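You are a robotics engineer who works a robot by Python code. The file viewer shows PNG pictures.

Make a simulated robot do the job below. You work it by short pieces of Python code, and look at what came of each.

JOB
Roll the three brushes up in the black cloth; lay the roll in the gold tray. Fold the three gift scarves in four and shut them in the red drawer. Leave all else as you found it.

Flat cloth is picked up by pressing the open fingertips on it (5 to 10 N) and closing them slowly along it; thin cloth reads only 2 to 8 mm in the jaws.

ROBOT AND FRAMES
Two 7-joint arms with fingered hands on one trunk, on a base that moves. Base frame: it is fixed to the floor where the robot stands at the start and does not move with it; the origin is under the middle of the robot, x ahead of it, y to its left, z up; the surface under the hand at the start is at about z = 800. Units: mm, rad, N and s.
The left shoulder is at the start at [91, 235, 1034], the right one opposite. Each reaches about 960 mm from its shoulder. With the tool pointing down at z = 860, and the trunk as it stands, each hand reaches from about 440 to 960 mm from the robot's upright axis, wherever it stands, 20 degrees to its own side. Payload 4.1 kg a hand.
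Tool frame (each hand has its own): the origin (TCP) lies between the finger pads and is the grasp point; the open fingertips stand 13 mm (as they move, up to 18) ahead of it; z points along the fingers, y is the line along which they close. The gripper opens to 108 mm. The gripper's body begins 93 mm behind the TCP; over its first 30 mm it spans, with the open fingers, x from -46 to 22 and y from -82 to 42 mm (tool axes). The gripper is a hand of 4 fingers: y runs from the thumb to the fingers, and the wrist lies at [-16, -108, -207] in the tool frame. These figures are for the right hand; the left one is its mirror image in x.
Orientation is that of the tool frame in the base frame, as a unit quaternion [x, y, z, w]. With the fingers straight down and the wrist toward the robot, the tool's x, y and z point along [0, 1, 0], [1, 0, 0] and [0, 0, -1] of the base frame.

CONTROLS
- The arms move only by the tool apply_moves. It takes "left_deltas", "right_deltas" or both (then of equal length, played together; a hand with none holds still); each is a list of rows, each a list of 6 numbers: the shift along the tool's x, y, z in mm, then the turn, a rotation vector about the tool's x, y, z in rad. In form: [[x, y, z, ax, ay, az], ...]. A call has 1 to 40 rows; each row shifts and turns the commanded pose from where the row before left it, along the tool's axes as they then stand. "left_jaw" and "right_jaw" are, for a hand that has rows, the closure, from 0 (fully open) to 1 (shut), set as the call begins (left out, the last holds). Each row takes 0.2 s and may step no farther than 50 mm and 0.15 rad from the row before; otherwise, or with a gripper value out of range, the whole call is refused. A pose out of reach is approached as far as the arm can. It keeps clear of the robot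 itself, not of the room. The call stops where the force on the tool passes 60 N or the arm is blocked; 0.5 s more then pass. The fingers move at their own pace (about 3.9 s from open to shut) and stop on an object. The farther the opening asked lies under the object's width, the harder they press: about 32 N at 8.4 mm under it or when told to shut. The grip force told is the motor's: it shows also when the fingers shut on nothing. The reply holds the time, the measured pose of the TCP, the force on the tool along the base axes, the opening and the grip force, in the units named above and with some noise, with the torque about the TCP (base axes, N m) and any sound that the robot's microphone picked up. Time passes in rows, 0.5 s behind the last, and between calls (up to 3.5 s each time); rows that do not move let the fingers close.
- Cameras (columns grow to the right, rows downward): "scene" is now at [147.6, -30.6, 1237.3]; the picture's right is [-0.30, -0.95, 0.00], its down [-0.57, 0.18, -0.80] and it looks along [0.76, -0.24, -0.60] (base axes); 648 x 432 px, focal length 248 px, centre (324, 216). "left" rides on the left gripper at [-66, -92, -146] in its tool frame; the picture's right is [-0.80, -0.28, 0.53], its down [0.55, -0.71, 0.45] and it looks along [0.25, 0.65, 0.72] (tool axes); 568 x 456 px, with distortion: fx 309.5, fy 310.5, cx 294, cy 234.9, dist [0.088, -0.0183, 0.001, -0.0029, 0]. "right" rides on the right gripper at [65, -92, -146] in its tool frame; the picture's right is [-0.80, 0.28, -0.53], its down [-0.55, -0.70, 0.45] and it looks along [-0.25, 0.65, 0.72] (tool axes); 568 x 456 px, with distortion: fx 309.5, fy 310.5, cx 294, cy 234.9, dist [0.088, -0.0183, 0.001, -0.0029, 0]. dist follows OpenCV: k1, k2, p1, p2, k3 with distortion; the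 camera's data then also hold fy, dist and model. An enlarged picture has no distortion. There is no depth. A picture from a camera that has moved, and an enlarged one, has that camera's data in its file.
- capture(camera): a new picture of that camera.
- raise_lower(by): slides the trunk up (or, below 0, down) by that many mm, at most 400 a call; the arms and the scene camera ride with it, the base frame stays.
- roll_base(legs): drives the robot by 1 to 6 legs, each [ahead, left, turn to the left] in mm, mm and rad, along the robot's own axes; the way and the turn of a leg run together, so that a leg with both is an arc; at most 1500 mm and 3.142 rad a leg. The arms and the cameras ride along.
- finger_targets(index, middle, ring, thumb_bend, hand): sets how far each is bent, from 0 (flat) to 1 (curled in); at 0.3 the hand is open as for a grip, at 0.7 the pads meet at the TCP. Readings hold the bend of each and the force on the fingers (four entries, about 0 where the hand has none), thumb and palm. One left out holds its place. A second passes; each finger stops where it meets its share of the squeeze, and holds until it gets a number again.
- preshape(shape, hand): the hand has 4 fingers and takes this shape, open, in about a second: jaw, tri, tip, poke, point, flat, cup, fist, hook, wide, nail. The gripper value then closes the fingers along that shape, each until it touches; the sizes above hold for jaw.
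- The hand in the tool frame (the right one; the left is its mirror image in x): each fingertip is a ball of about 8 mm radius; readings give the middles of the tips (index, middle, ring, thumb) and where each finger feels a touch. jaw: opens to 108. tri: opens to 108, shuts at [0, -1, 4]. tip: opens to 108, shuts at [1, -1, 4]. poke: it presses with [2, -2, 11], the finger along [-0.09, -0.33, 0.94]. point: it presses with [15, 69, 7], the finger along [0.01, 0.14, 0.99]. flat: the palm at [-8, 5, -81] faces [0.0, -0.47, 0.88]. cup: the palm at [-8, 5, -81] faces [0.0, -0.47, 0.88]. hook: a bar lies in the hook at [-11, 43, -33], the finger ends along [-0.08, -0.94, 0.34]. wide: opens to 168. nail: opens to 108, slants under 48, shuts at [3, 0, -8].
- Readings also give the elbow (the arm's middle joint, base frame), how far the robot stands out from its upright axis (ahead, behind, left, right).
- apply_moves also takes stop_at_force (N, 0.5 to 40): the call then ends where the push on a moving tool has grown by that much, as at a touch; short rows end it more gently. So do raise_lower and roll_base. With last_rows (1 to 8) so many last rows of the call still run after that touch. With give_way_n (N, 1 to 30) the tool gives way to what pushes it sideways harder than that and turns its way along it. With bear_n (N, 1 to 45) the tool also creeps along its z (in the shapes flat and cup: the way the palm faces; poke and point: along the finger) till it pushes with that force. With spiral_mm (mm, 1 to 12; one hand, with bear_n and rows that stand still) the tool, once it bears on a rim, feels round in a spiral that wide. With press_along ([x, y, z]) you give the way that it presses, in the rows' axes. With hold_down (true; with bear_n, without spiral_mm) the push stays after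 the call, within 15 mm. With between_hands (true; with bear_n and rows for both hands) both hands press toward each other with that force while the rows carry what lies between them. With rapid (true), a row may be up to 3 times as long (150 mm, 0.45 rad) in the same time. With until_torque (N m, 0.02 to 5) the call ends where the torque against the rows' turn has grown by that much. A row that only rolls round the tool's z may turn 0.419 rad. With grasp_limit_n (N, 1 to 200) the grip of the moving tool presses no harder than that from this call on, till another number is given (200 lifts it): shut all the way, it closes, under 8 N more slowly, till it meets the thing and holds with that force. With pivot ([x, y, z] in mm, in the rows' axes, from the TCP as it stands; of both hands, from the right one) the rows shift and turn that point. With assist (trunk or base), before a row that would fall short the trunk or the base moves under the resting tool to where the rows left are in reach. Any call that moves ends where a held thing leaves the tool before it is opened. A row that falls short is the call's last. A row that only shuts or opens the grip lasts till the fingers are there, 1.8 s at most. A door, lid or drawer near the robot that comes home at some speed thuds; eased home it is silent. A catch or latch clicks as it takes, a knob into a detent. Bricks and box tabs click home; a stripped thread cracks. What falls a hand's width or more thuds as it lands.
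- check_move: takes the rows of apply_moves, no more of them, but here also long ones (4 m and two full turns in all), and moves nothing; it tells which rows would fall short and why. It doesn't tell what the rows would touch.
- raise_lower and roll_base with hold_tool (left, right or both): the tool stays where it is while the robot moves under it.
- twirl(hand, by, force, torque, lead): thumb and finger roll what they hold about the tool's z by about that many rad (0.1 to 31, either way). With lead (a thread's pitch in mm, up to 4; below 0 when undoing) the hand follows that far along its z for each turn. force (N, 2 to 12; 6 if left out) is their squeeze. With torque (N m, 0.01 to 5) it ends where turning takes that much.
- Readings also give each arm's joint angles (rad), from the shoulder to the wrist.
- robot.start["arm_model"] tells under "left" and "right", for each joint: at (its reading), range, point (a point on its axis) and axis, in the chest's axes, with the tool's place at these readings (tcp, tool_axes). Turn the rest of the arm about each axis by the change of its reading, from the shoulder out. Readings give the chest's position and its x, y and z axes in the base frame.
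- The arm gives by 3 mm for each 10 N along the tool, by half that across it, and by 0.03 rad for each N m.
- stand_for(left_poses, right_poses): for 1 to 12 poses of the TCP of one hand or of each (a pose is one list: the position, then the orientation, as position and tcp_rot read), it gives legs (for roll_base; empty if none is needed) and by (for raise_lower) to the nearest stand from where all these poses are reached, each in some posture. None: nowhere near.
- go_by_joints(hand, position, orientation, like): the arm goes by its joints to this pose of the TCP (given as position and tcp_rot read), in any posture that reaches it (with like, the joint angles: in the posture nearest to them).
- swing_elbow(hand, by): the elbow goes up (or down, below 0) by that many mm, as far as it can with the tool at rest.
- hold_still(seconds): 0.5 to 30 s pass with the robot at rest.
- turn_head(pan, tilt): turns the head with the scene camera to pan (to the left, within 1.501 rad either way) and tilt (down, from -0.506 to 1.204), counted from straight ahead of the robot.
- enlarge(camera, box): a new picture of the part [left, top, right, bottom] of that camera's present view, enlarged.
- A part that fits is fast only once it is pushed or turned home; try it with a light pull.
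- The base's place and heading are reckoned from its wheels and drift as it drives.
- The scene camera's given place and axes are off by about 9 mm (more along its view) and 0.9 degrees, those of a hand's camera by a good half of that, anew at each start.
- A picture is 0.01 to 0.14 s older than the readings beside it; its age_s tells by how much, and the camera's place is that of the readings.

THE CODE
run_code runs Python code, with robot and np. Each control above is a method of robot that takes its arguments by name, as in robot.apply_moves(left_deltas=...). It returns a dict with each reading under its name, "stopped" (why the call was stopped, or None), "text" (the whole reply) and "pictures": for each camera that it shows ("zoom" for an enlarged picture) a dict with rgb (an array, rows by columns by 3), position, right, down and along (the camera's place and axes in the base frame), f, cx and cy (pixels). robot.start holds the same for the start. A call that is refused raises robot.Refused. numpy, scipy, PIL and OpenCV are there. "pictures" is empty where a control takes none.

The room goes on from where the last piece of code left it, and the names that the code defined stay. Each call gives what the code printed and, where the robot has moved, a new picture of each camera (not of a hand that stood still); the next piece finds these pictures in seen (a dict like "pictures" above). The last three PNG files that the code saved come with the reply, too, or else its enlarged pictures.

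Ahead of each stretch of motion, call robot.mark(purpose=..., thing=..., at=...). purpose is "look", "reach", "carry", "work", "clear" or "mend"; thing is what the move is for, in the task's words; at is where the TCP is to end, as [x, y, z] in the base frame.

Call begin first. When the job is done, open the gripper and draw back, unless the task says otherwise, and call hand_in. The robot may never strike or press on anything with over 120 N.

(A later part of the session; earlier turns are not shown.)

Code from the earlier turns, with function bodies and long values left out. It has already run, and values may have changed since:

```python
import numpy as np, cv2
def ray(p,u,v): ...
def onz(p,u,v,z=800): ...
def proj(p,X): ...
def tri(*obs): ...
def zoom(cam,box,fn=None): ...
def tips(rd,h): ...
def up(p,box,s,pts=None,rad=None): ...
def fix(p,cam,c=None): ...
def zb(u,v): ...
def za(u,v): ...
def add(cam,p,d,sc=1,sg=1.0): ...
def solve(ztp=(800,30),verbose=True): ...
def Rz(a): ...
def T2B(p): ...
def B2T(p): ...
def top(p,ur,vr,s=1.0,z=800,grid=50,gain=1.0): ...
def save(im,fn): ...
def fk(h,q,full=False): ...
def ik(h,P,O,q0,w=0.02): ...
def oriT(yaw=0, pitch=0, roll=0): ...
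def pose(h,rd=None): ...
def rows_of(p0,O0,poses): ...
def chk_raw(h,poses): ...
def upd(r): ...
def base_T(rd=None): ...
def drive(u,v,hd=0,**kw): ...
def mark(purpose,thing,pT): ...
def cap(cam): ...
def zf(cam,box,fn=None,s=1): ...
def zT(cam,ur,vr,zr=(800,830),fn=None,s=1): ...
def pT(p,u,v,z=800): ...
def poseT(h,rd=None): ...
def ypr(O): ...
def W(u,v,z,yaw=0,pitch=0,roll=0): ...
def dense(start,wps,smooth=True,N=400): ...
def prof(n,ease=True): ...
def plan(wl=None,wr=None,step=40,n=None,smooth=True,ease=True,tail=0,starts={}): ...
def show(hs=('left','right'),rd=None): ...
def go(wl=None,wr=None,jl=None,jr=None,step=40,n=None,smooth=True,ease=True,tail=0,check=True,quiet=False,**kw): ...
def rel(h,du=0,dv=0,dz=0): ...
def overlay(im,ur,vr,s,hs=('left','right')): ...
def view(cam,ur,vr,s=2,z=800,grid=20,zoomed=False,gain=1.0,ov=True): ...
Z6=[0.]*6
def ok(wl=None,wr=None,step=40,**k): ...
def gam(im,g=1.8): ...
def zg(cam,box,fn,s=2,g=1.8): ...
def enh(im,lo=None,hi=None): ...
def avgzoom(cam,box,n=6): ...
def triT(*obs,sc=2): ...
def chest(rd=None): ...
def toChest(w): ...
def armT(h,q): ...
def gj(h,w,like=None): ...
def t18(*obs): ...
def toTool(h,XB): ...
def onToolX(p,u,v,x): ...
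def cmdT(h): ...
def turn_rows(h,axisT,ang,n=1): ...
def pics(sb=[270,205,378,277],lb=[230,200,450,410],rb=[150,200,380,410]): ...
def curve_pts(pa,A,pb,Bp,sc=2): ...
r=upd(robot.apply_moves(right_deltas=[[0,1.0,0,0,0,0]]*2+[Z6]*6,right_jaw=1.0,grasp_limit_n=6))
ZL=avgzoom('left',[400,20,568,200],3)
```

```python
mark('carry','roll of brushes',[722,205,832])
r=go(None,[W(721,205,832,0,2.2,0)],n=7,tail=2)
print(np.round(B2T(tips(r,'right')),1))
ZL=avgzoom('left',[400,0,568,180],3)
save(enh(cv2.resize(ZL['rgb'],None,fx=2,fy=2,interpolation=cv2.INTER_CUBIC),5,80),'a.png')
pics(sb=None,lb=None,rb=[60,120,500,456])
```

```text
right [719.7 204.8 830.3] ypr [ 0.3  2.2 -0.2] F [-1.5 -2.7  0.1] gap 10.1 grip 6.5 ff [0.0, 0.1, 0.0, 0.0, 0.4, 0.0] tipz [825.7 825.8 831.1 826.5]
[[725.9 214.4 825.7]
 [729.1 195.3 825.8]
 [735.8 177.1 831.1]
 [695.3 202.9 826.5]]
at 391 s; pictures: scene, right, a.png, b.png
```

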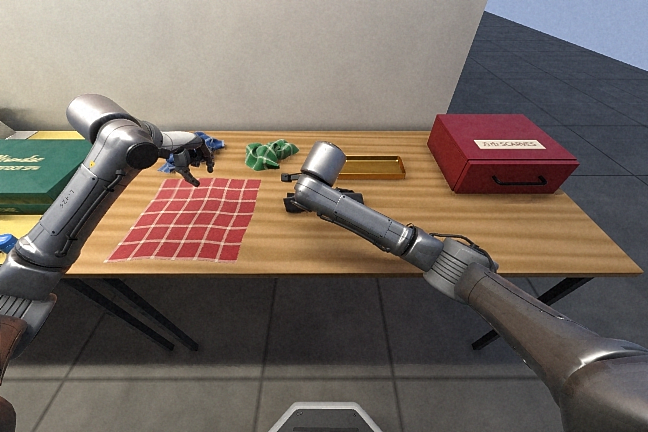

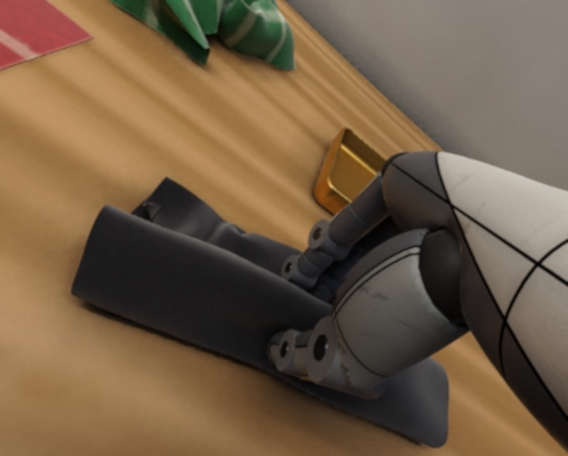

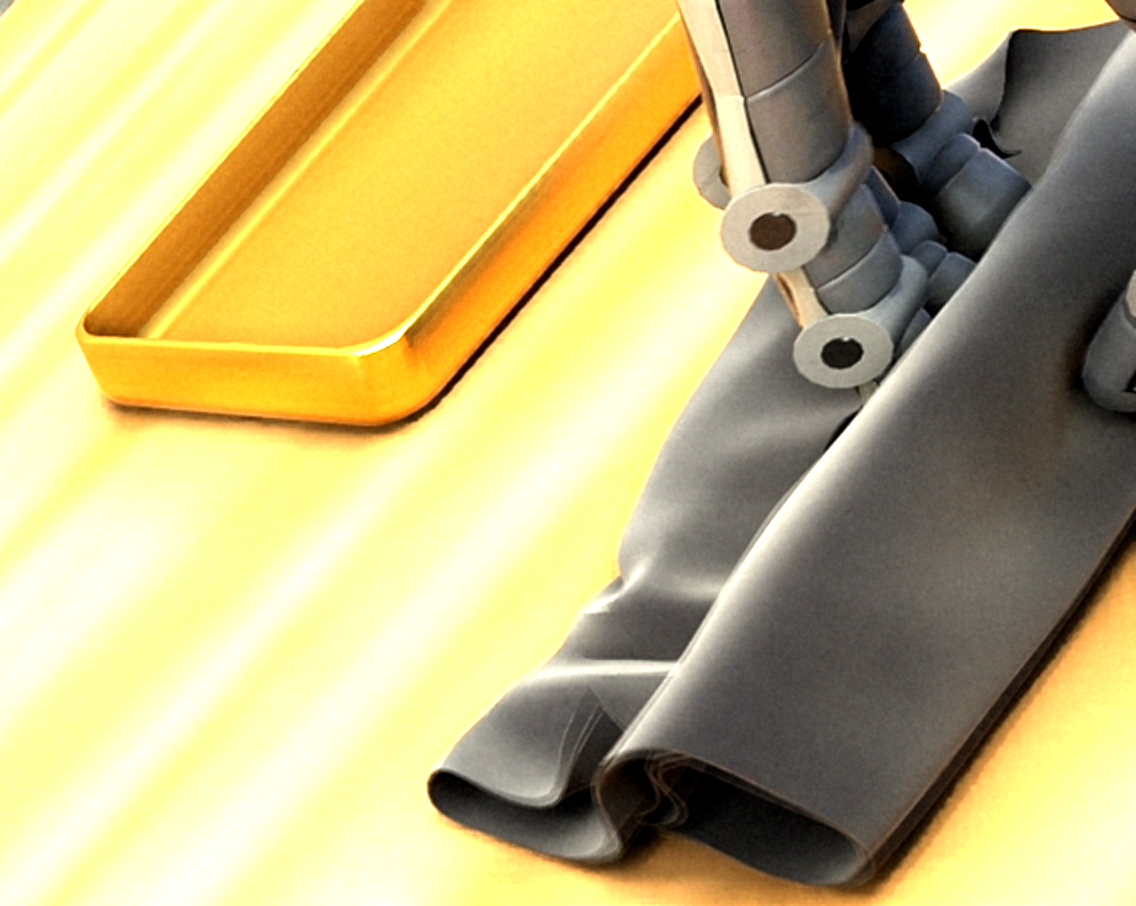

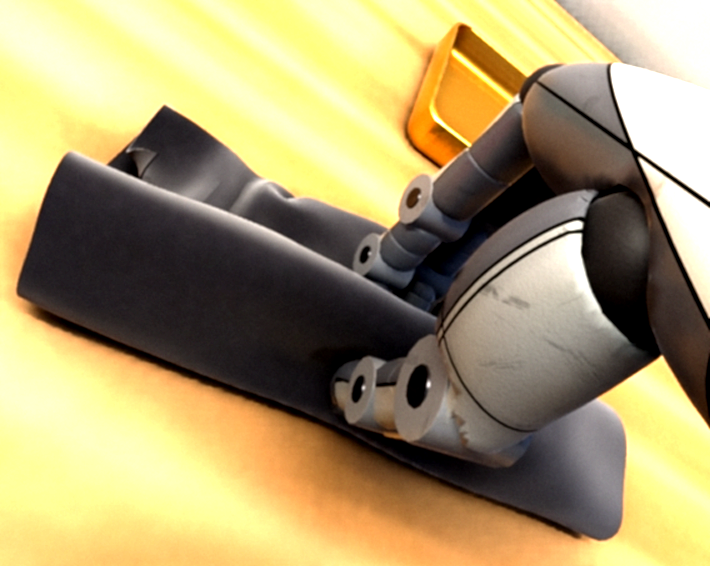

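```python
r=upd(robot.hold_still(seconds=0.5));show(['right']);print(np.round(B2T(tips(r,'right')),1))
ZL=avgzoom('left',[440,110,550,195],5)
save(enh(cv2.resize(ZL['rgb'],None,fx=2,fy=2,interpolation=cv2.INTER_CUBIC),5,70),'a.png')
ZR=avgzoom('right',[60,160,470,456],3)
save(enh(cv2.resize(ZR['rgb'],None,fx=2,fy=2,interpolation=cv2.INTER_CUBIC),10,100),'b.png')
ZL2=avgzoom('left',[450,0,568,110],5)
save(enh(cv2.resize(ZL2['rgb'],None,fx=2,fy=2,interpolation=cv2.INTER_CUBIC),5,70),'c.png')
```

```text
right [720.  204.6 830.8] ypr [-0.1  2.  -0. ] F [-0.6 -2.3  2. ] gap 4.2 grip 5.8 ff [0.0, 0.0, 0.0, 0.0, 0.3, 0.1] tipz [826.2 825.3 831.5 825.8]
[[724.2 213.6 826.2]
 [728.1 195.8 825.3]
 [735.9 176.9 831.5]
 [696.4 202.2 825.8]]
at 395 s; pictures: scene, right, a.png, b.png, c.png
```

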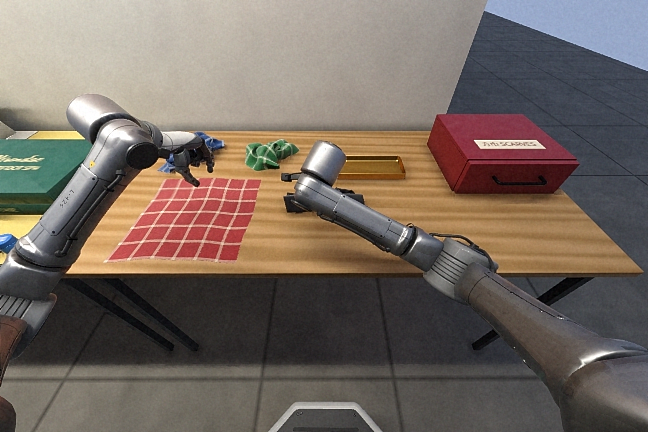

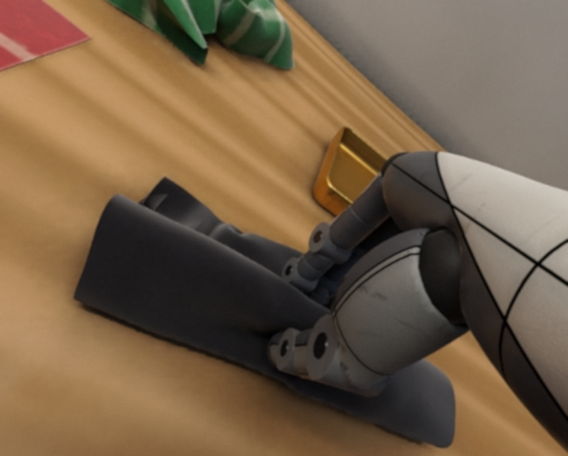

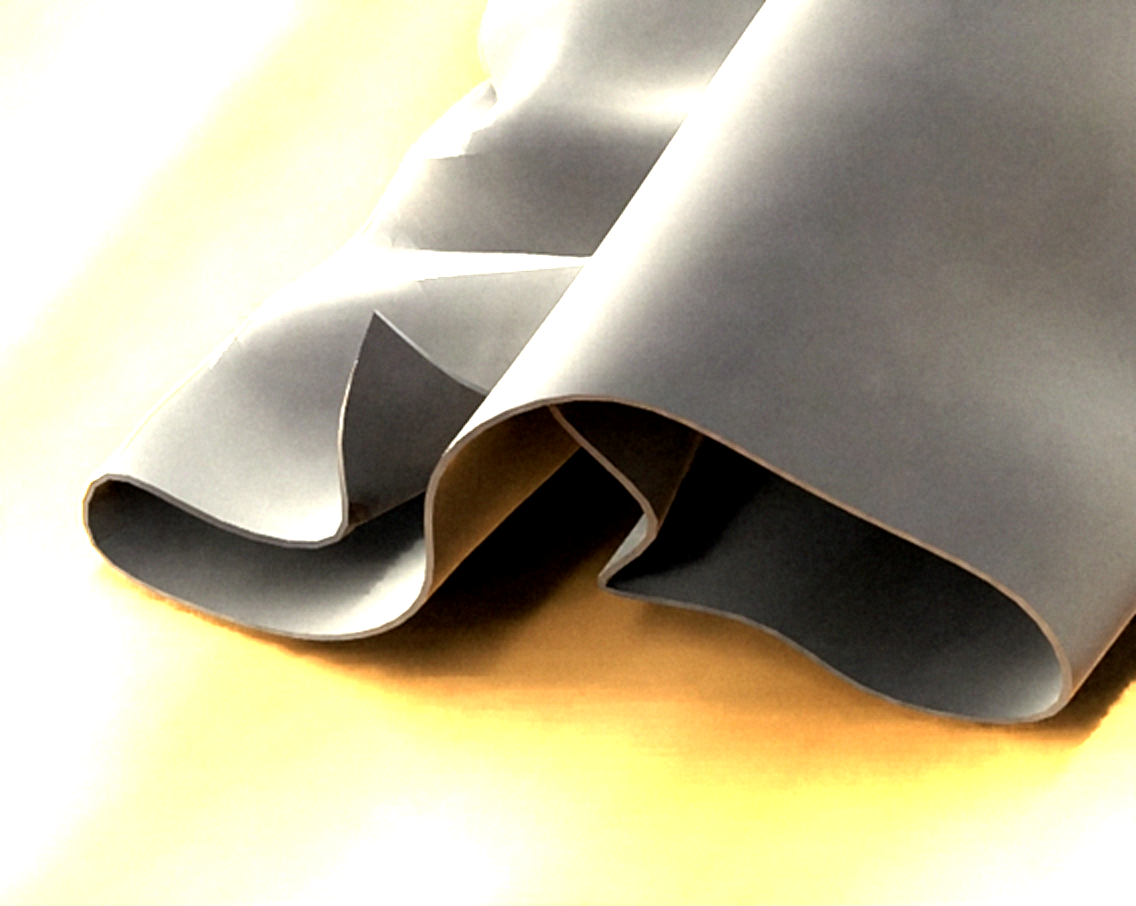

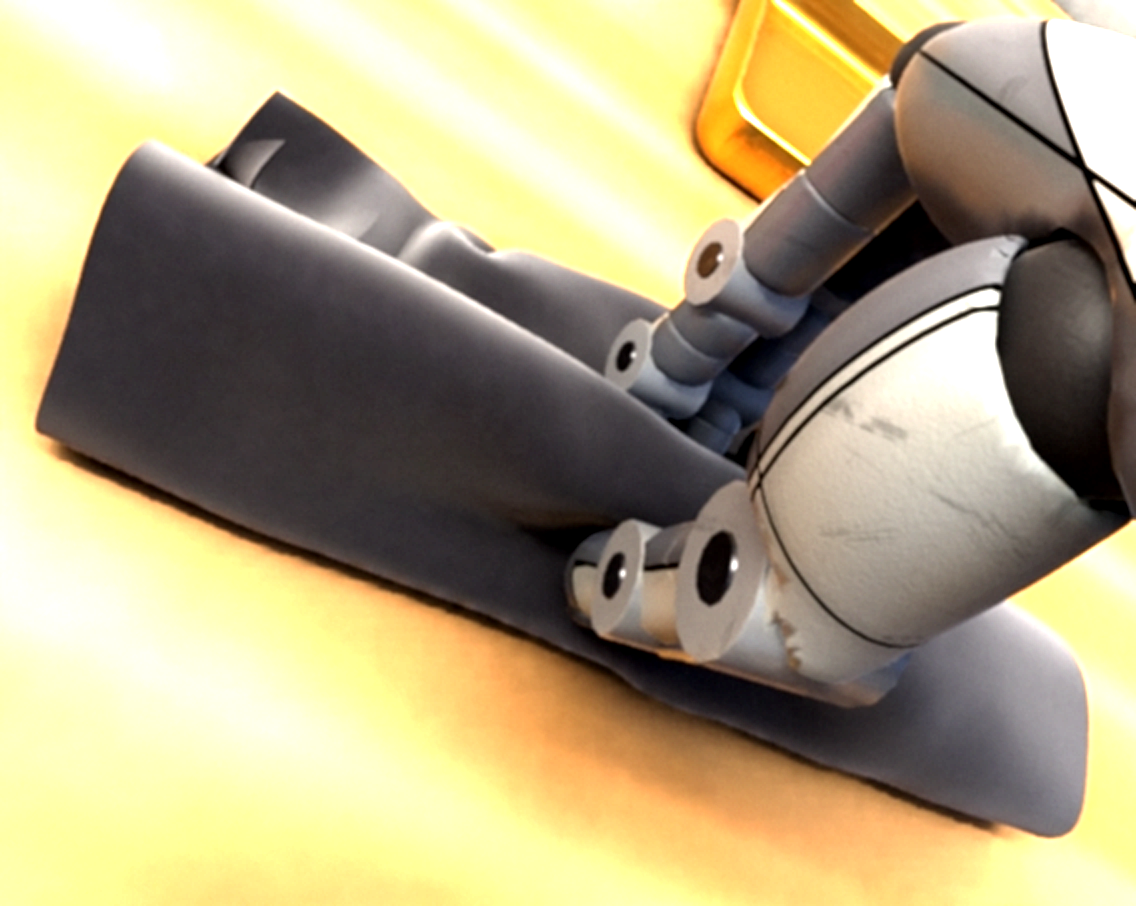

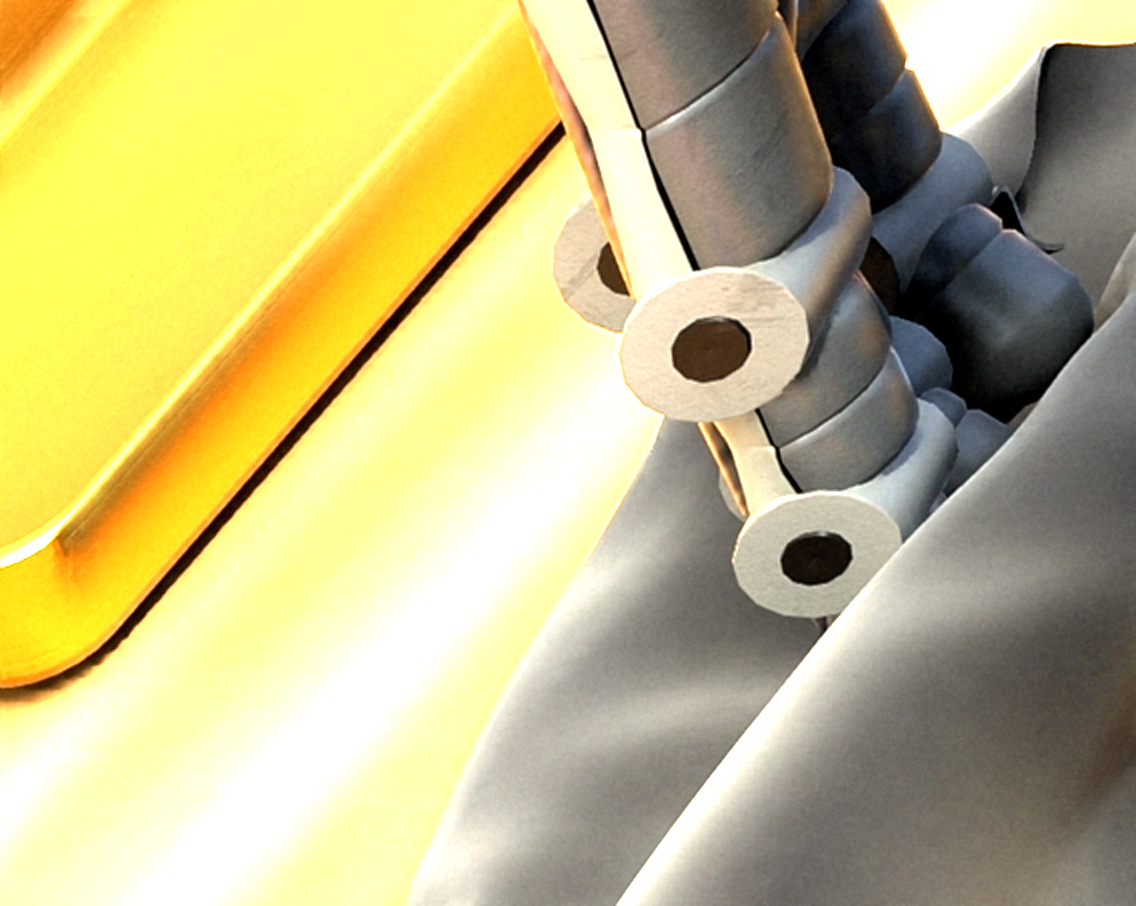

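```python
r=go(None,[W(722,205,862,0,2.2,0)],n=9,tail=2,grasp_limit_n=9,jr=1.0)
print(np.round(B2T(tips(r,'right')),1))
ZL=avgzoom('left',[400,0,568,180],3)
save(enh(cv2.resize(ZL['rgb'],None,fx=2,fy=2,interpolation=cv2.INTER_CUBIC),5,80),'a.png')
pics(sb=None,lb=None,rb=[60,120,500,456])
```

```text
right [721.5 205.2 861.7] ypr [-0.1  2.  -0. ] F [-2.9 -1.7  0.2] gap 3.7 grip 9.2 ff [0.0, 0.0, 0.0, 0.0, 0.2, 0.0] tipz [856.6 857.1 862.4 856.8]
[[724.2 214.7 856.6]
 [727.1 195.5 857.1]
 [737.4 177.4 862.4]
 [699.2 203.4 856.8]]
at 398 s; pictures: scene, right, a.png, b.png
```

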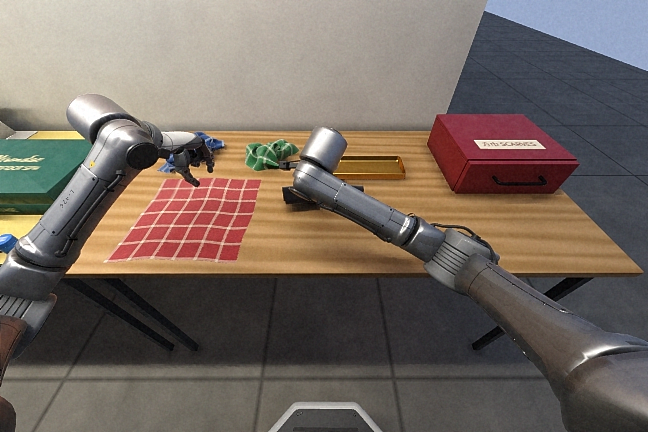

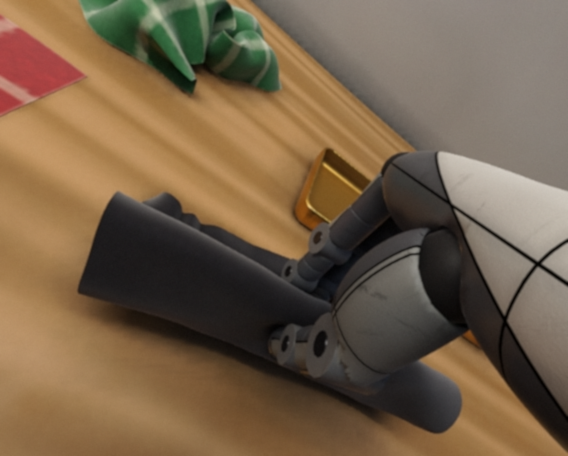

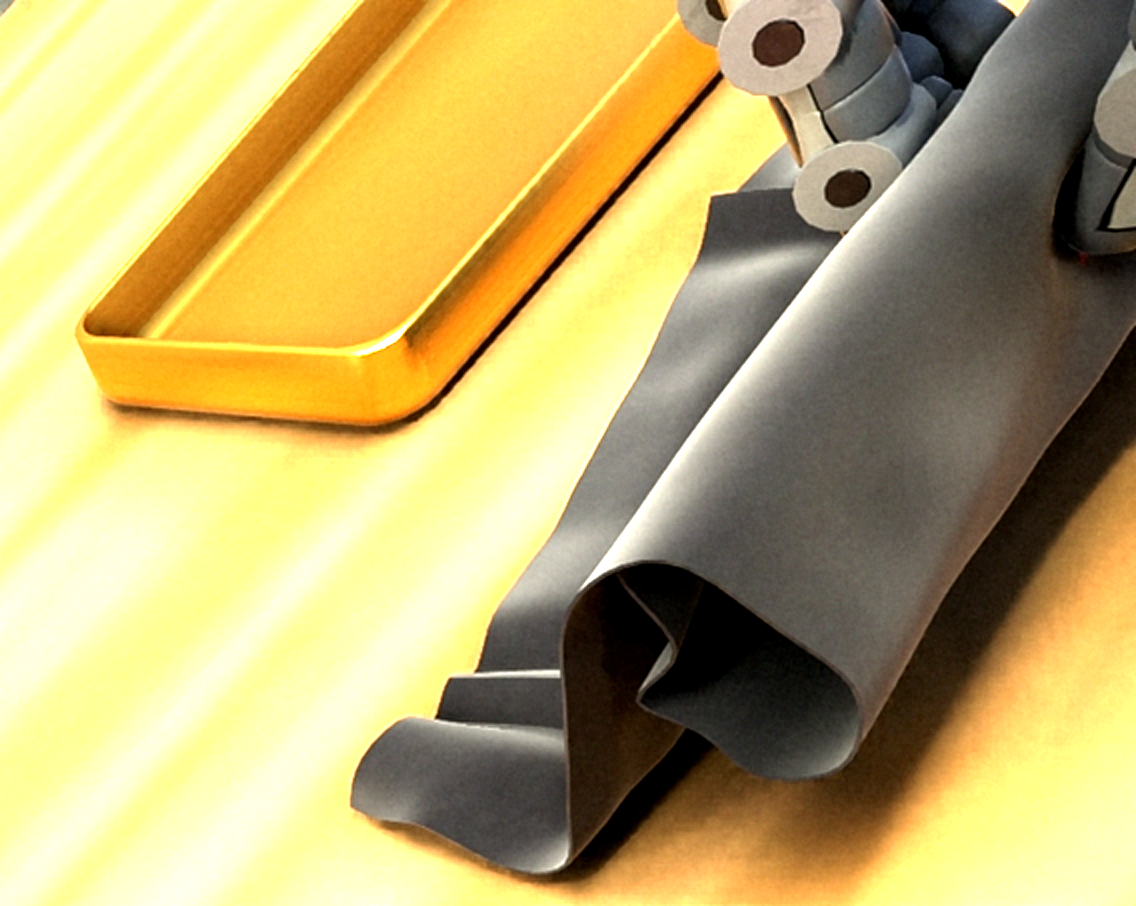

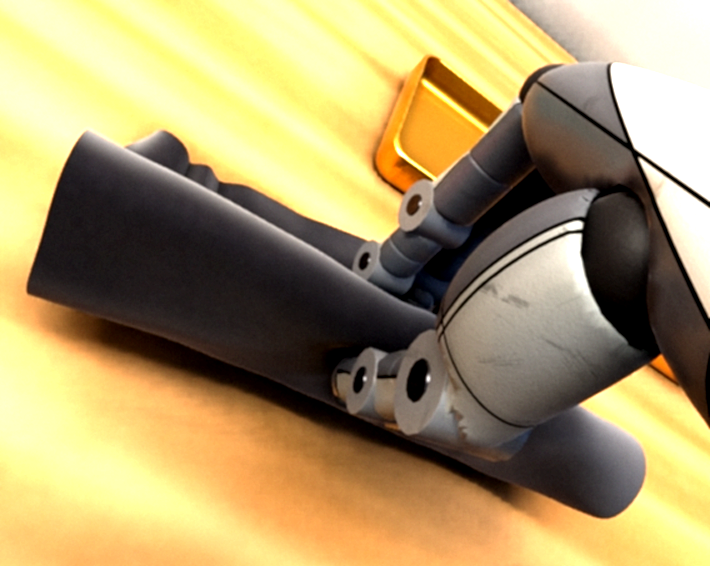

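```python
mark('carry','roll of brushes',[858,75,922])
r=go(None,[W(728,200,900,0,2,0),W(770,160,928,0,2,0),W(830,95,930,0,2,0),W(858,75,922,0,2,0)],n=20,tail=2)
print(np.round(B2T(tips(r,'right')),1))
pics(sb=[290,130,410,210],lb=[380,0,568,140],rb=[60,120,500,456])
```

```text
right [859.   75.4 922.4] ypr [0.4 2.5 0. ] F [-0.6 -1.8  0.2] gap 3.5 grip 9.1 ff [0.1, 0.0, 0.0, 0.1, 0.2, 0.0] tipz [917.3 917.8 923.2 917.3]
[[861.6  84.9 917.3]
 [864.7  65.8 917.8]
 [875.2  47.8 923.2]
 [836.8  73.4 917.3]]
at 403 s; pictures: scene, right, a.png, b.png
```

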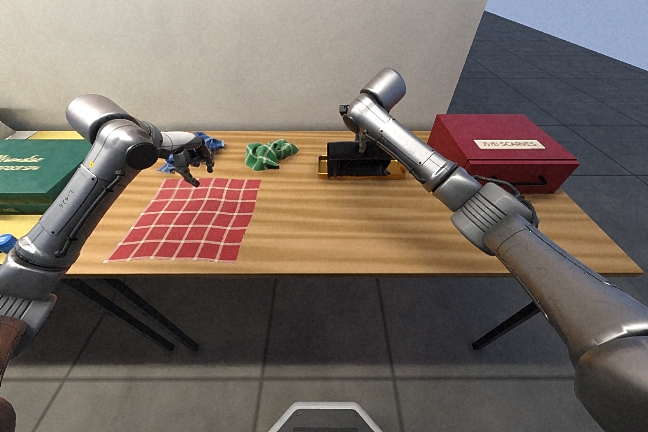

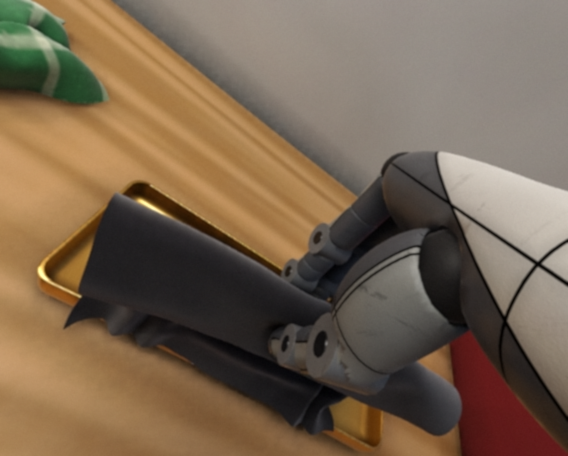

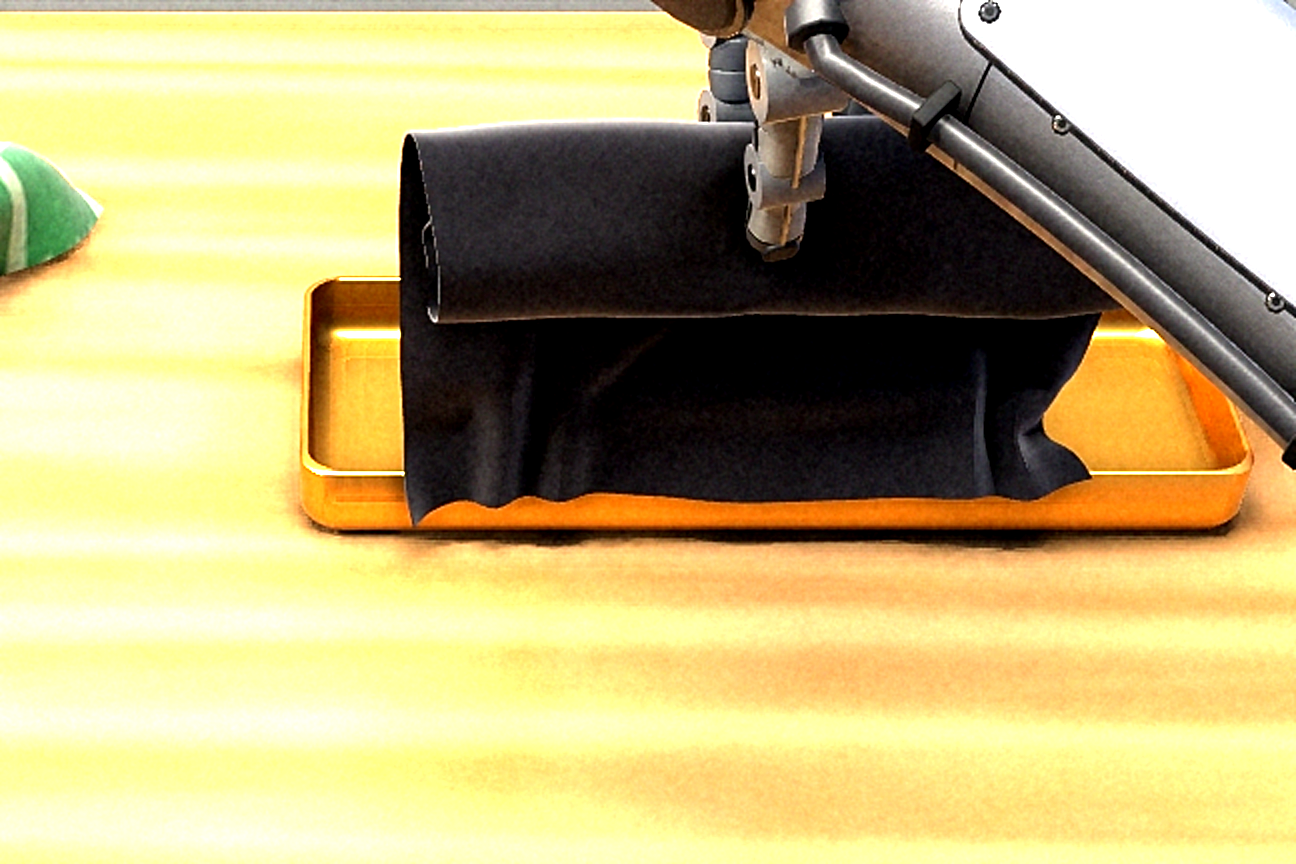

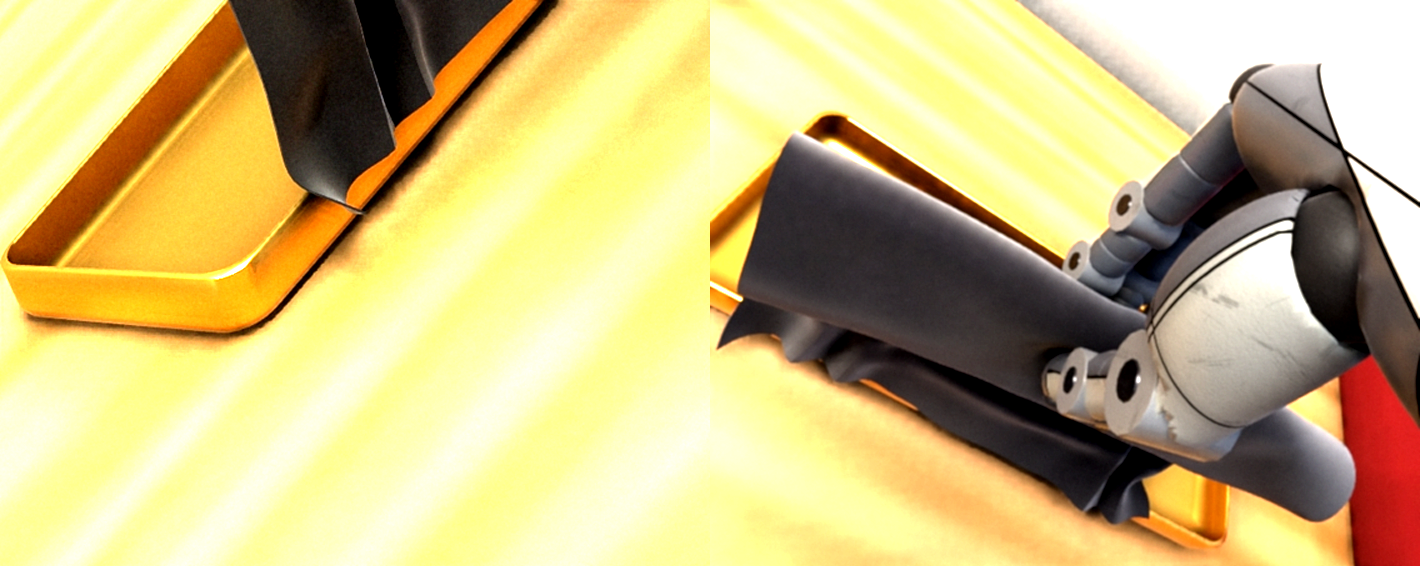

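```python
mark('carry','roll of brushes',[900,72,880])
r=go(None,[W(868,73,938,0,2,0),W(878,72,930,0,2,0),W(880,72,910,0,2,0),W(900,72,880,0,2,0)],n=14,tail=1)
pics(sb=[290,130,410,210],lb=[380,0,568,140],rb=[20,120,500,456])
```

```text
right [899.8  71.6 880.2] ypr [-0.1  1.8 -0.1] F [-0.8  0.7 -0.8] gap 3.7 grip 9.1 ff [0.0, 0.1, 0.0, 0.0, 0.2, 0.0] tipz [875.1 875.6 880.8 875.4]
at 408 s; pictures: scene, right, a.png, b.png
```

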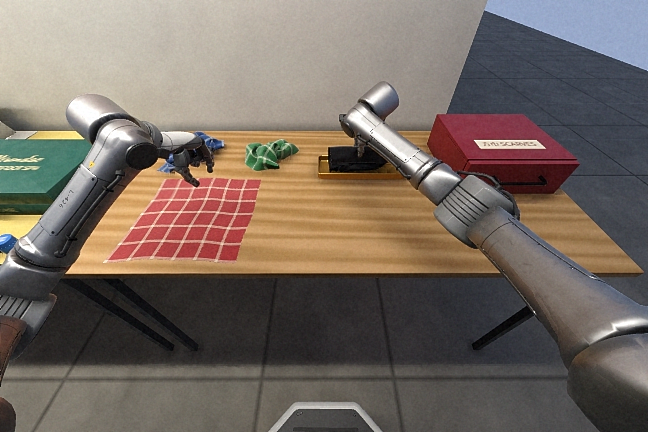

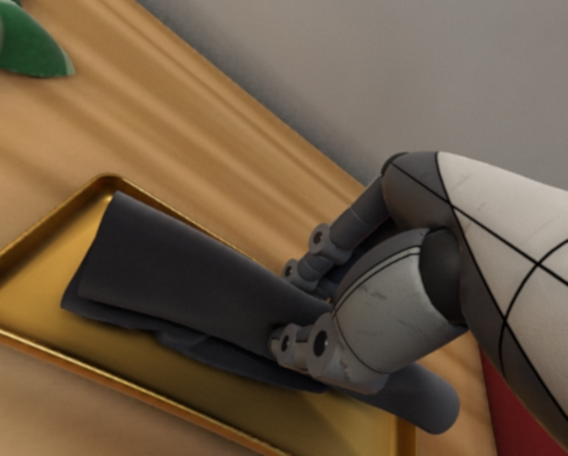

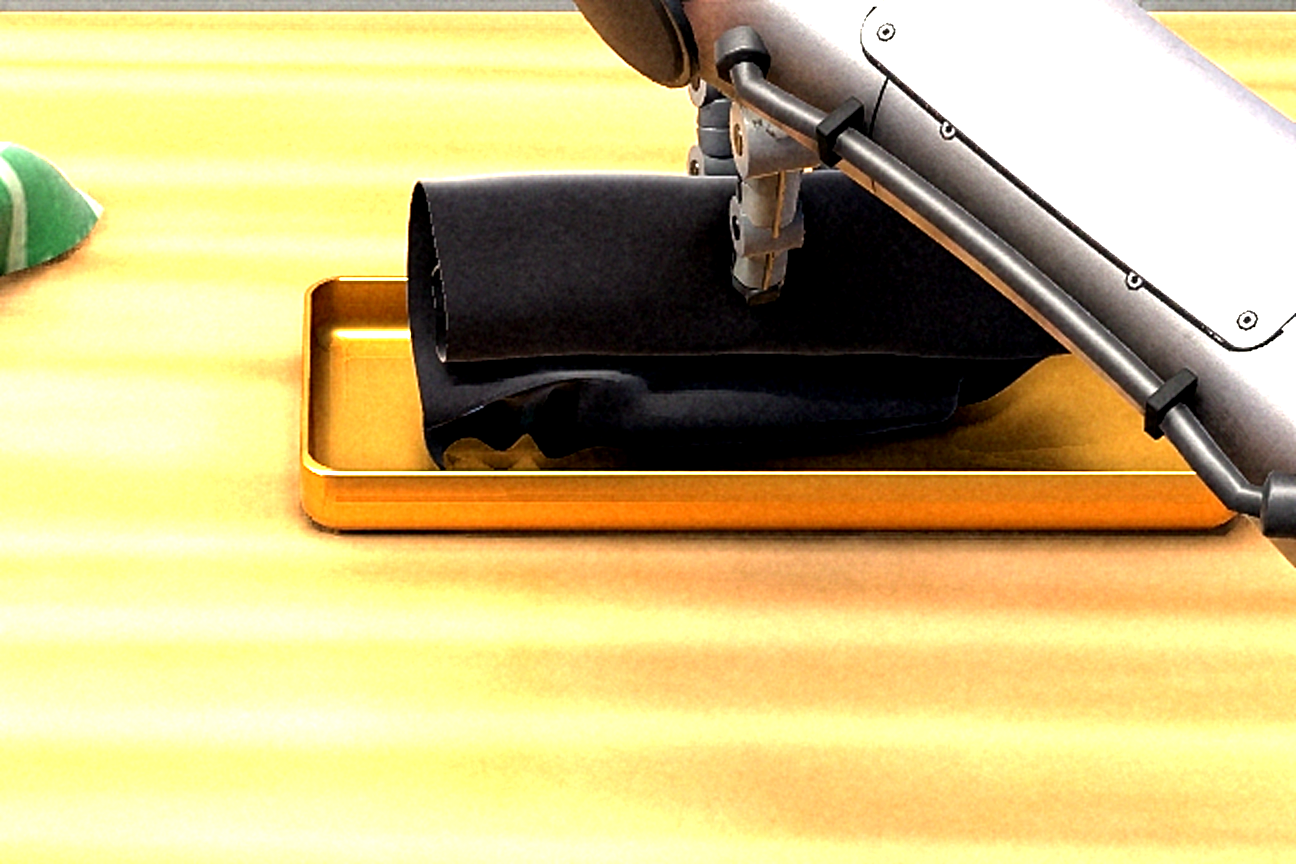

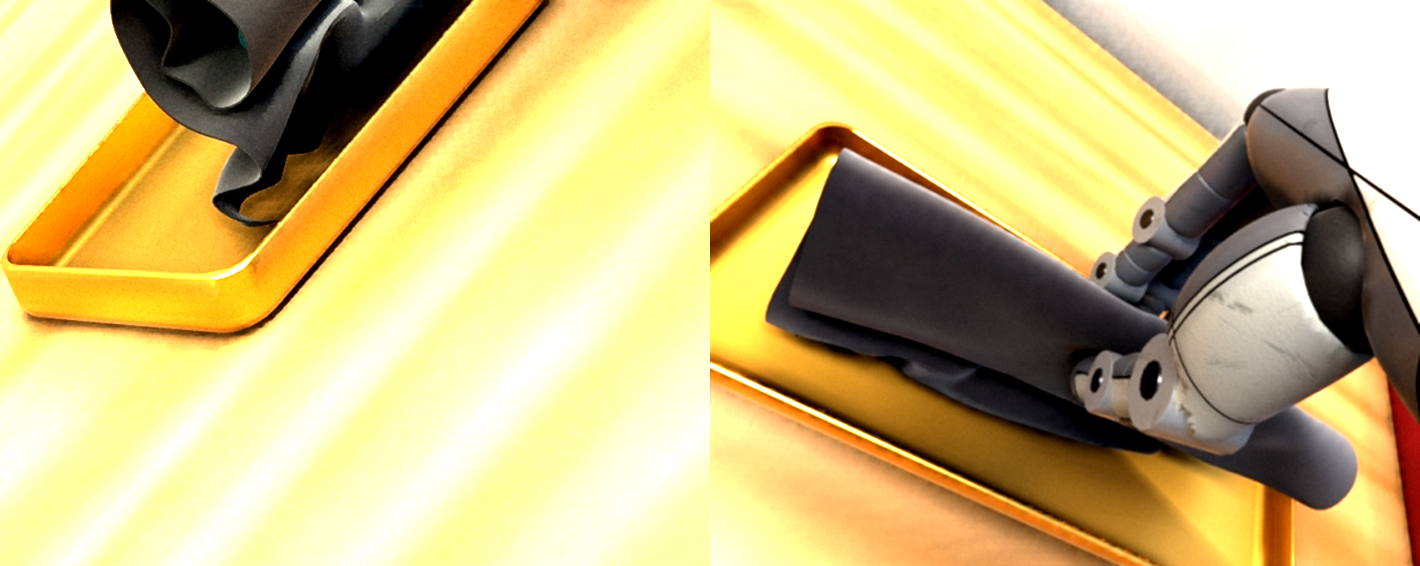

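```python
mark('mend','roll of brushes: lay its loose end flat',[935,72,872])
w=[W(882,72,925,0,2,0),W(855,72,940,0,2,0),W(826,72,932,0,2,0),W(832,72,914,0,2,0),W(870,72,903,0,3,0),W(900,72,886,0,4,0),W(922,72,872,0,5,0)]
print(ok(None,w+[W(950,72,870,0,8,0)]))
r=go(None,w,n=22,tail=1)
pics(sb=[290,130,410,210],lb=[380,0,568,140],rb=[20,120,500,456])
```

```text
(True, 'every row is in reach')
right [922.5  71.5 871.7] ypr [-0.1  4.9  0.1] F [-0.2 -2.8  0.6] gap 2.9 grip 9.2 ff [0.0, 0.1, 0.1, 0.0, 0.2, 0.0] tipz [866.7 867.3 873.1 865.7]
at 413 s; pictures: scene, right, a.png, b.png
```

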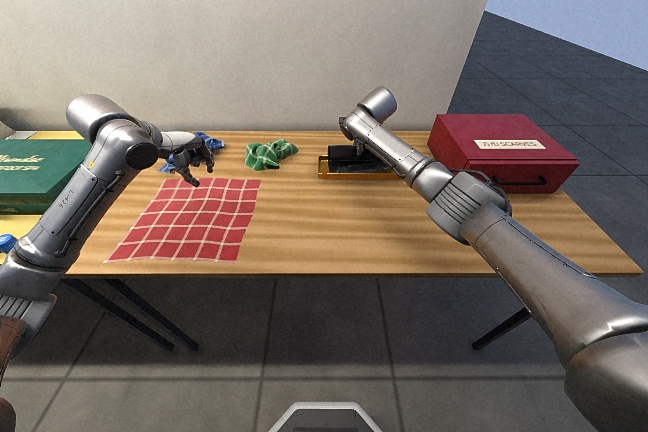

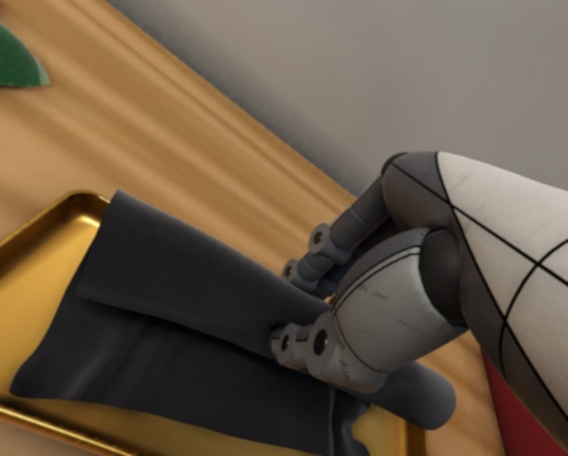

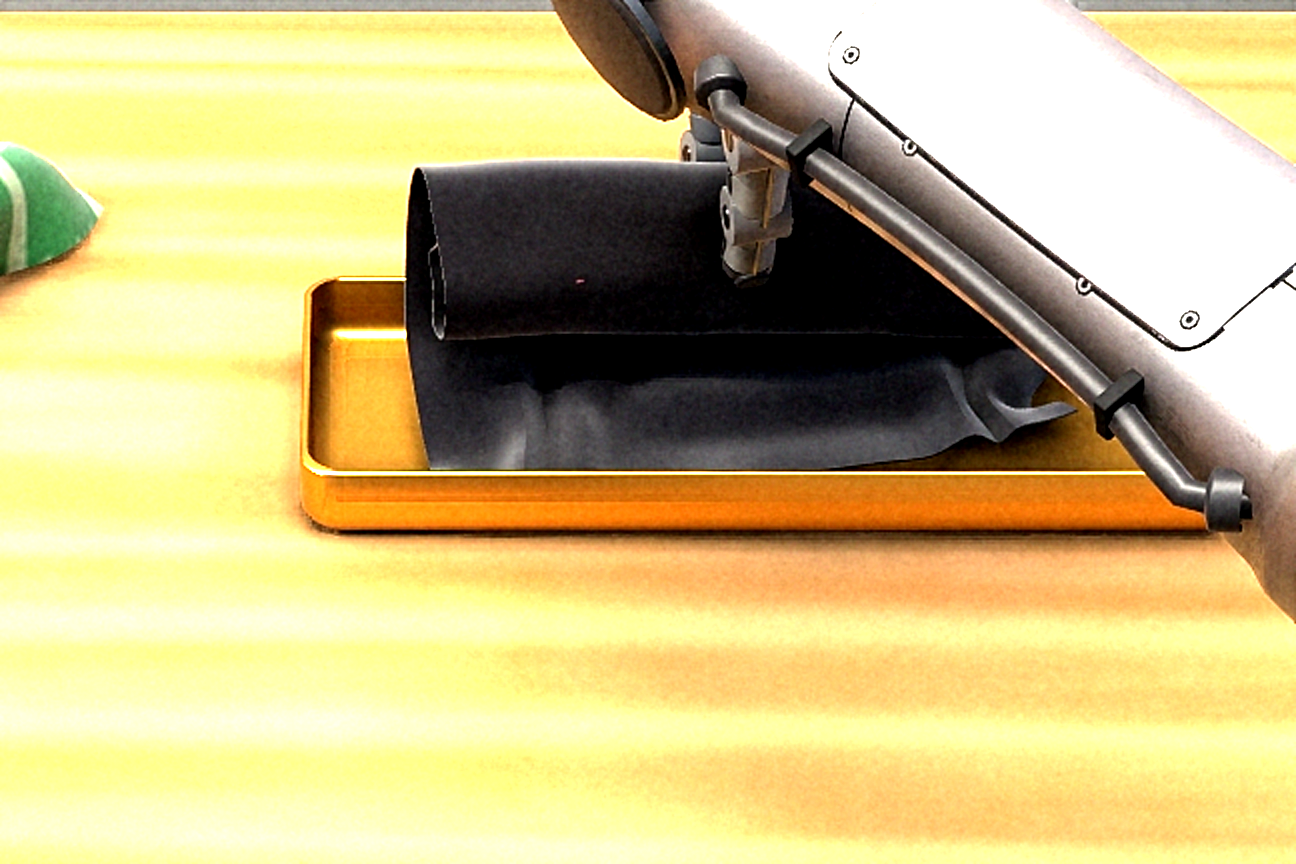

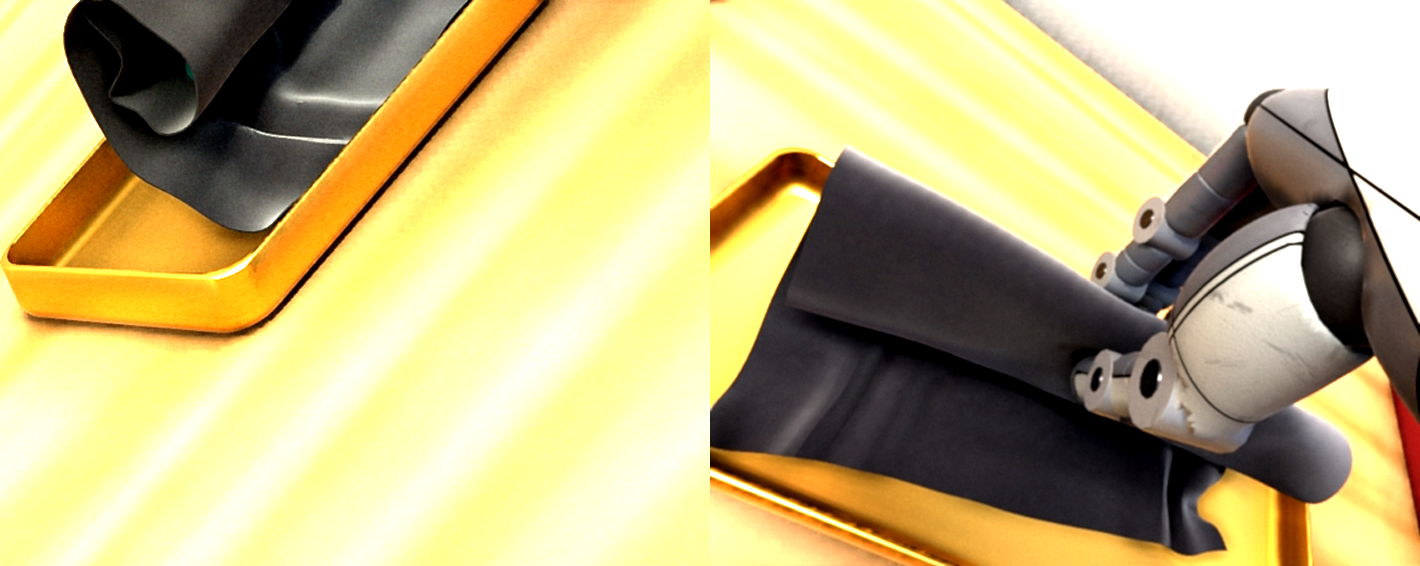

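```python
mark('carry','roll of brushes',[928,72,848])
r=go(None,[W(929,72,860,0,5,0),W(928,72,848,0,5,0)],n=6,tail=1)
print(np.round(B2T(tips(r,'right')),1))
ZL=avgzoom('left',[385,0,475,72],6)
save(enh(cv2.resize(ZL['rgb'],None,fx=2,fy=2,interpolation=cv2.INTER_CUBIC),5,60),'c.png')
pics(sb=[290,130,410,210],lb=None,rb=[20,120,500,456])
```

```text
right [927.7  72.6 847.8] ypr [0.  5.3 0. ] F [-2. -3.  1.] gap 1.5 grip 9.4 ff [0.0, 0.0, 0.0, 0.0, 0.3, 0.0] tipz [843.  843.4 849.4 841.9]
[[932.1  82.1 843. ]
 [933.1  62.8 843.4]
 [943.6  44.9 849.4]
 [906.8  71.4 841.9]]
at 416 s; pictures: scene, right, c.png, a.png, b.png
```

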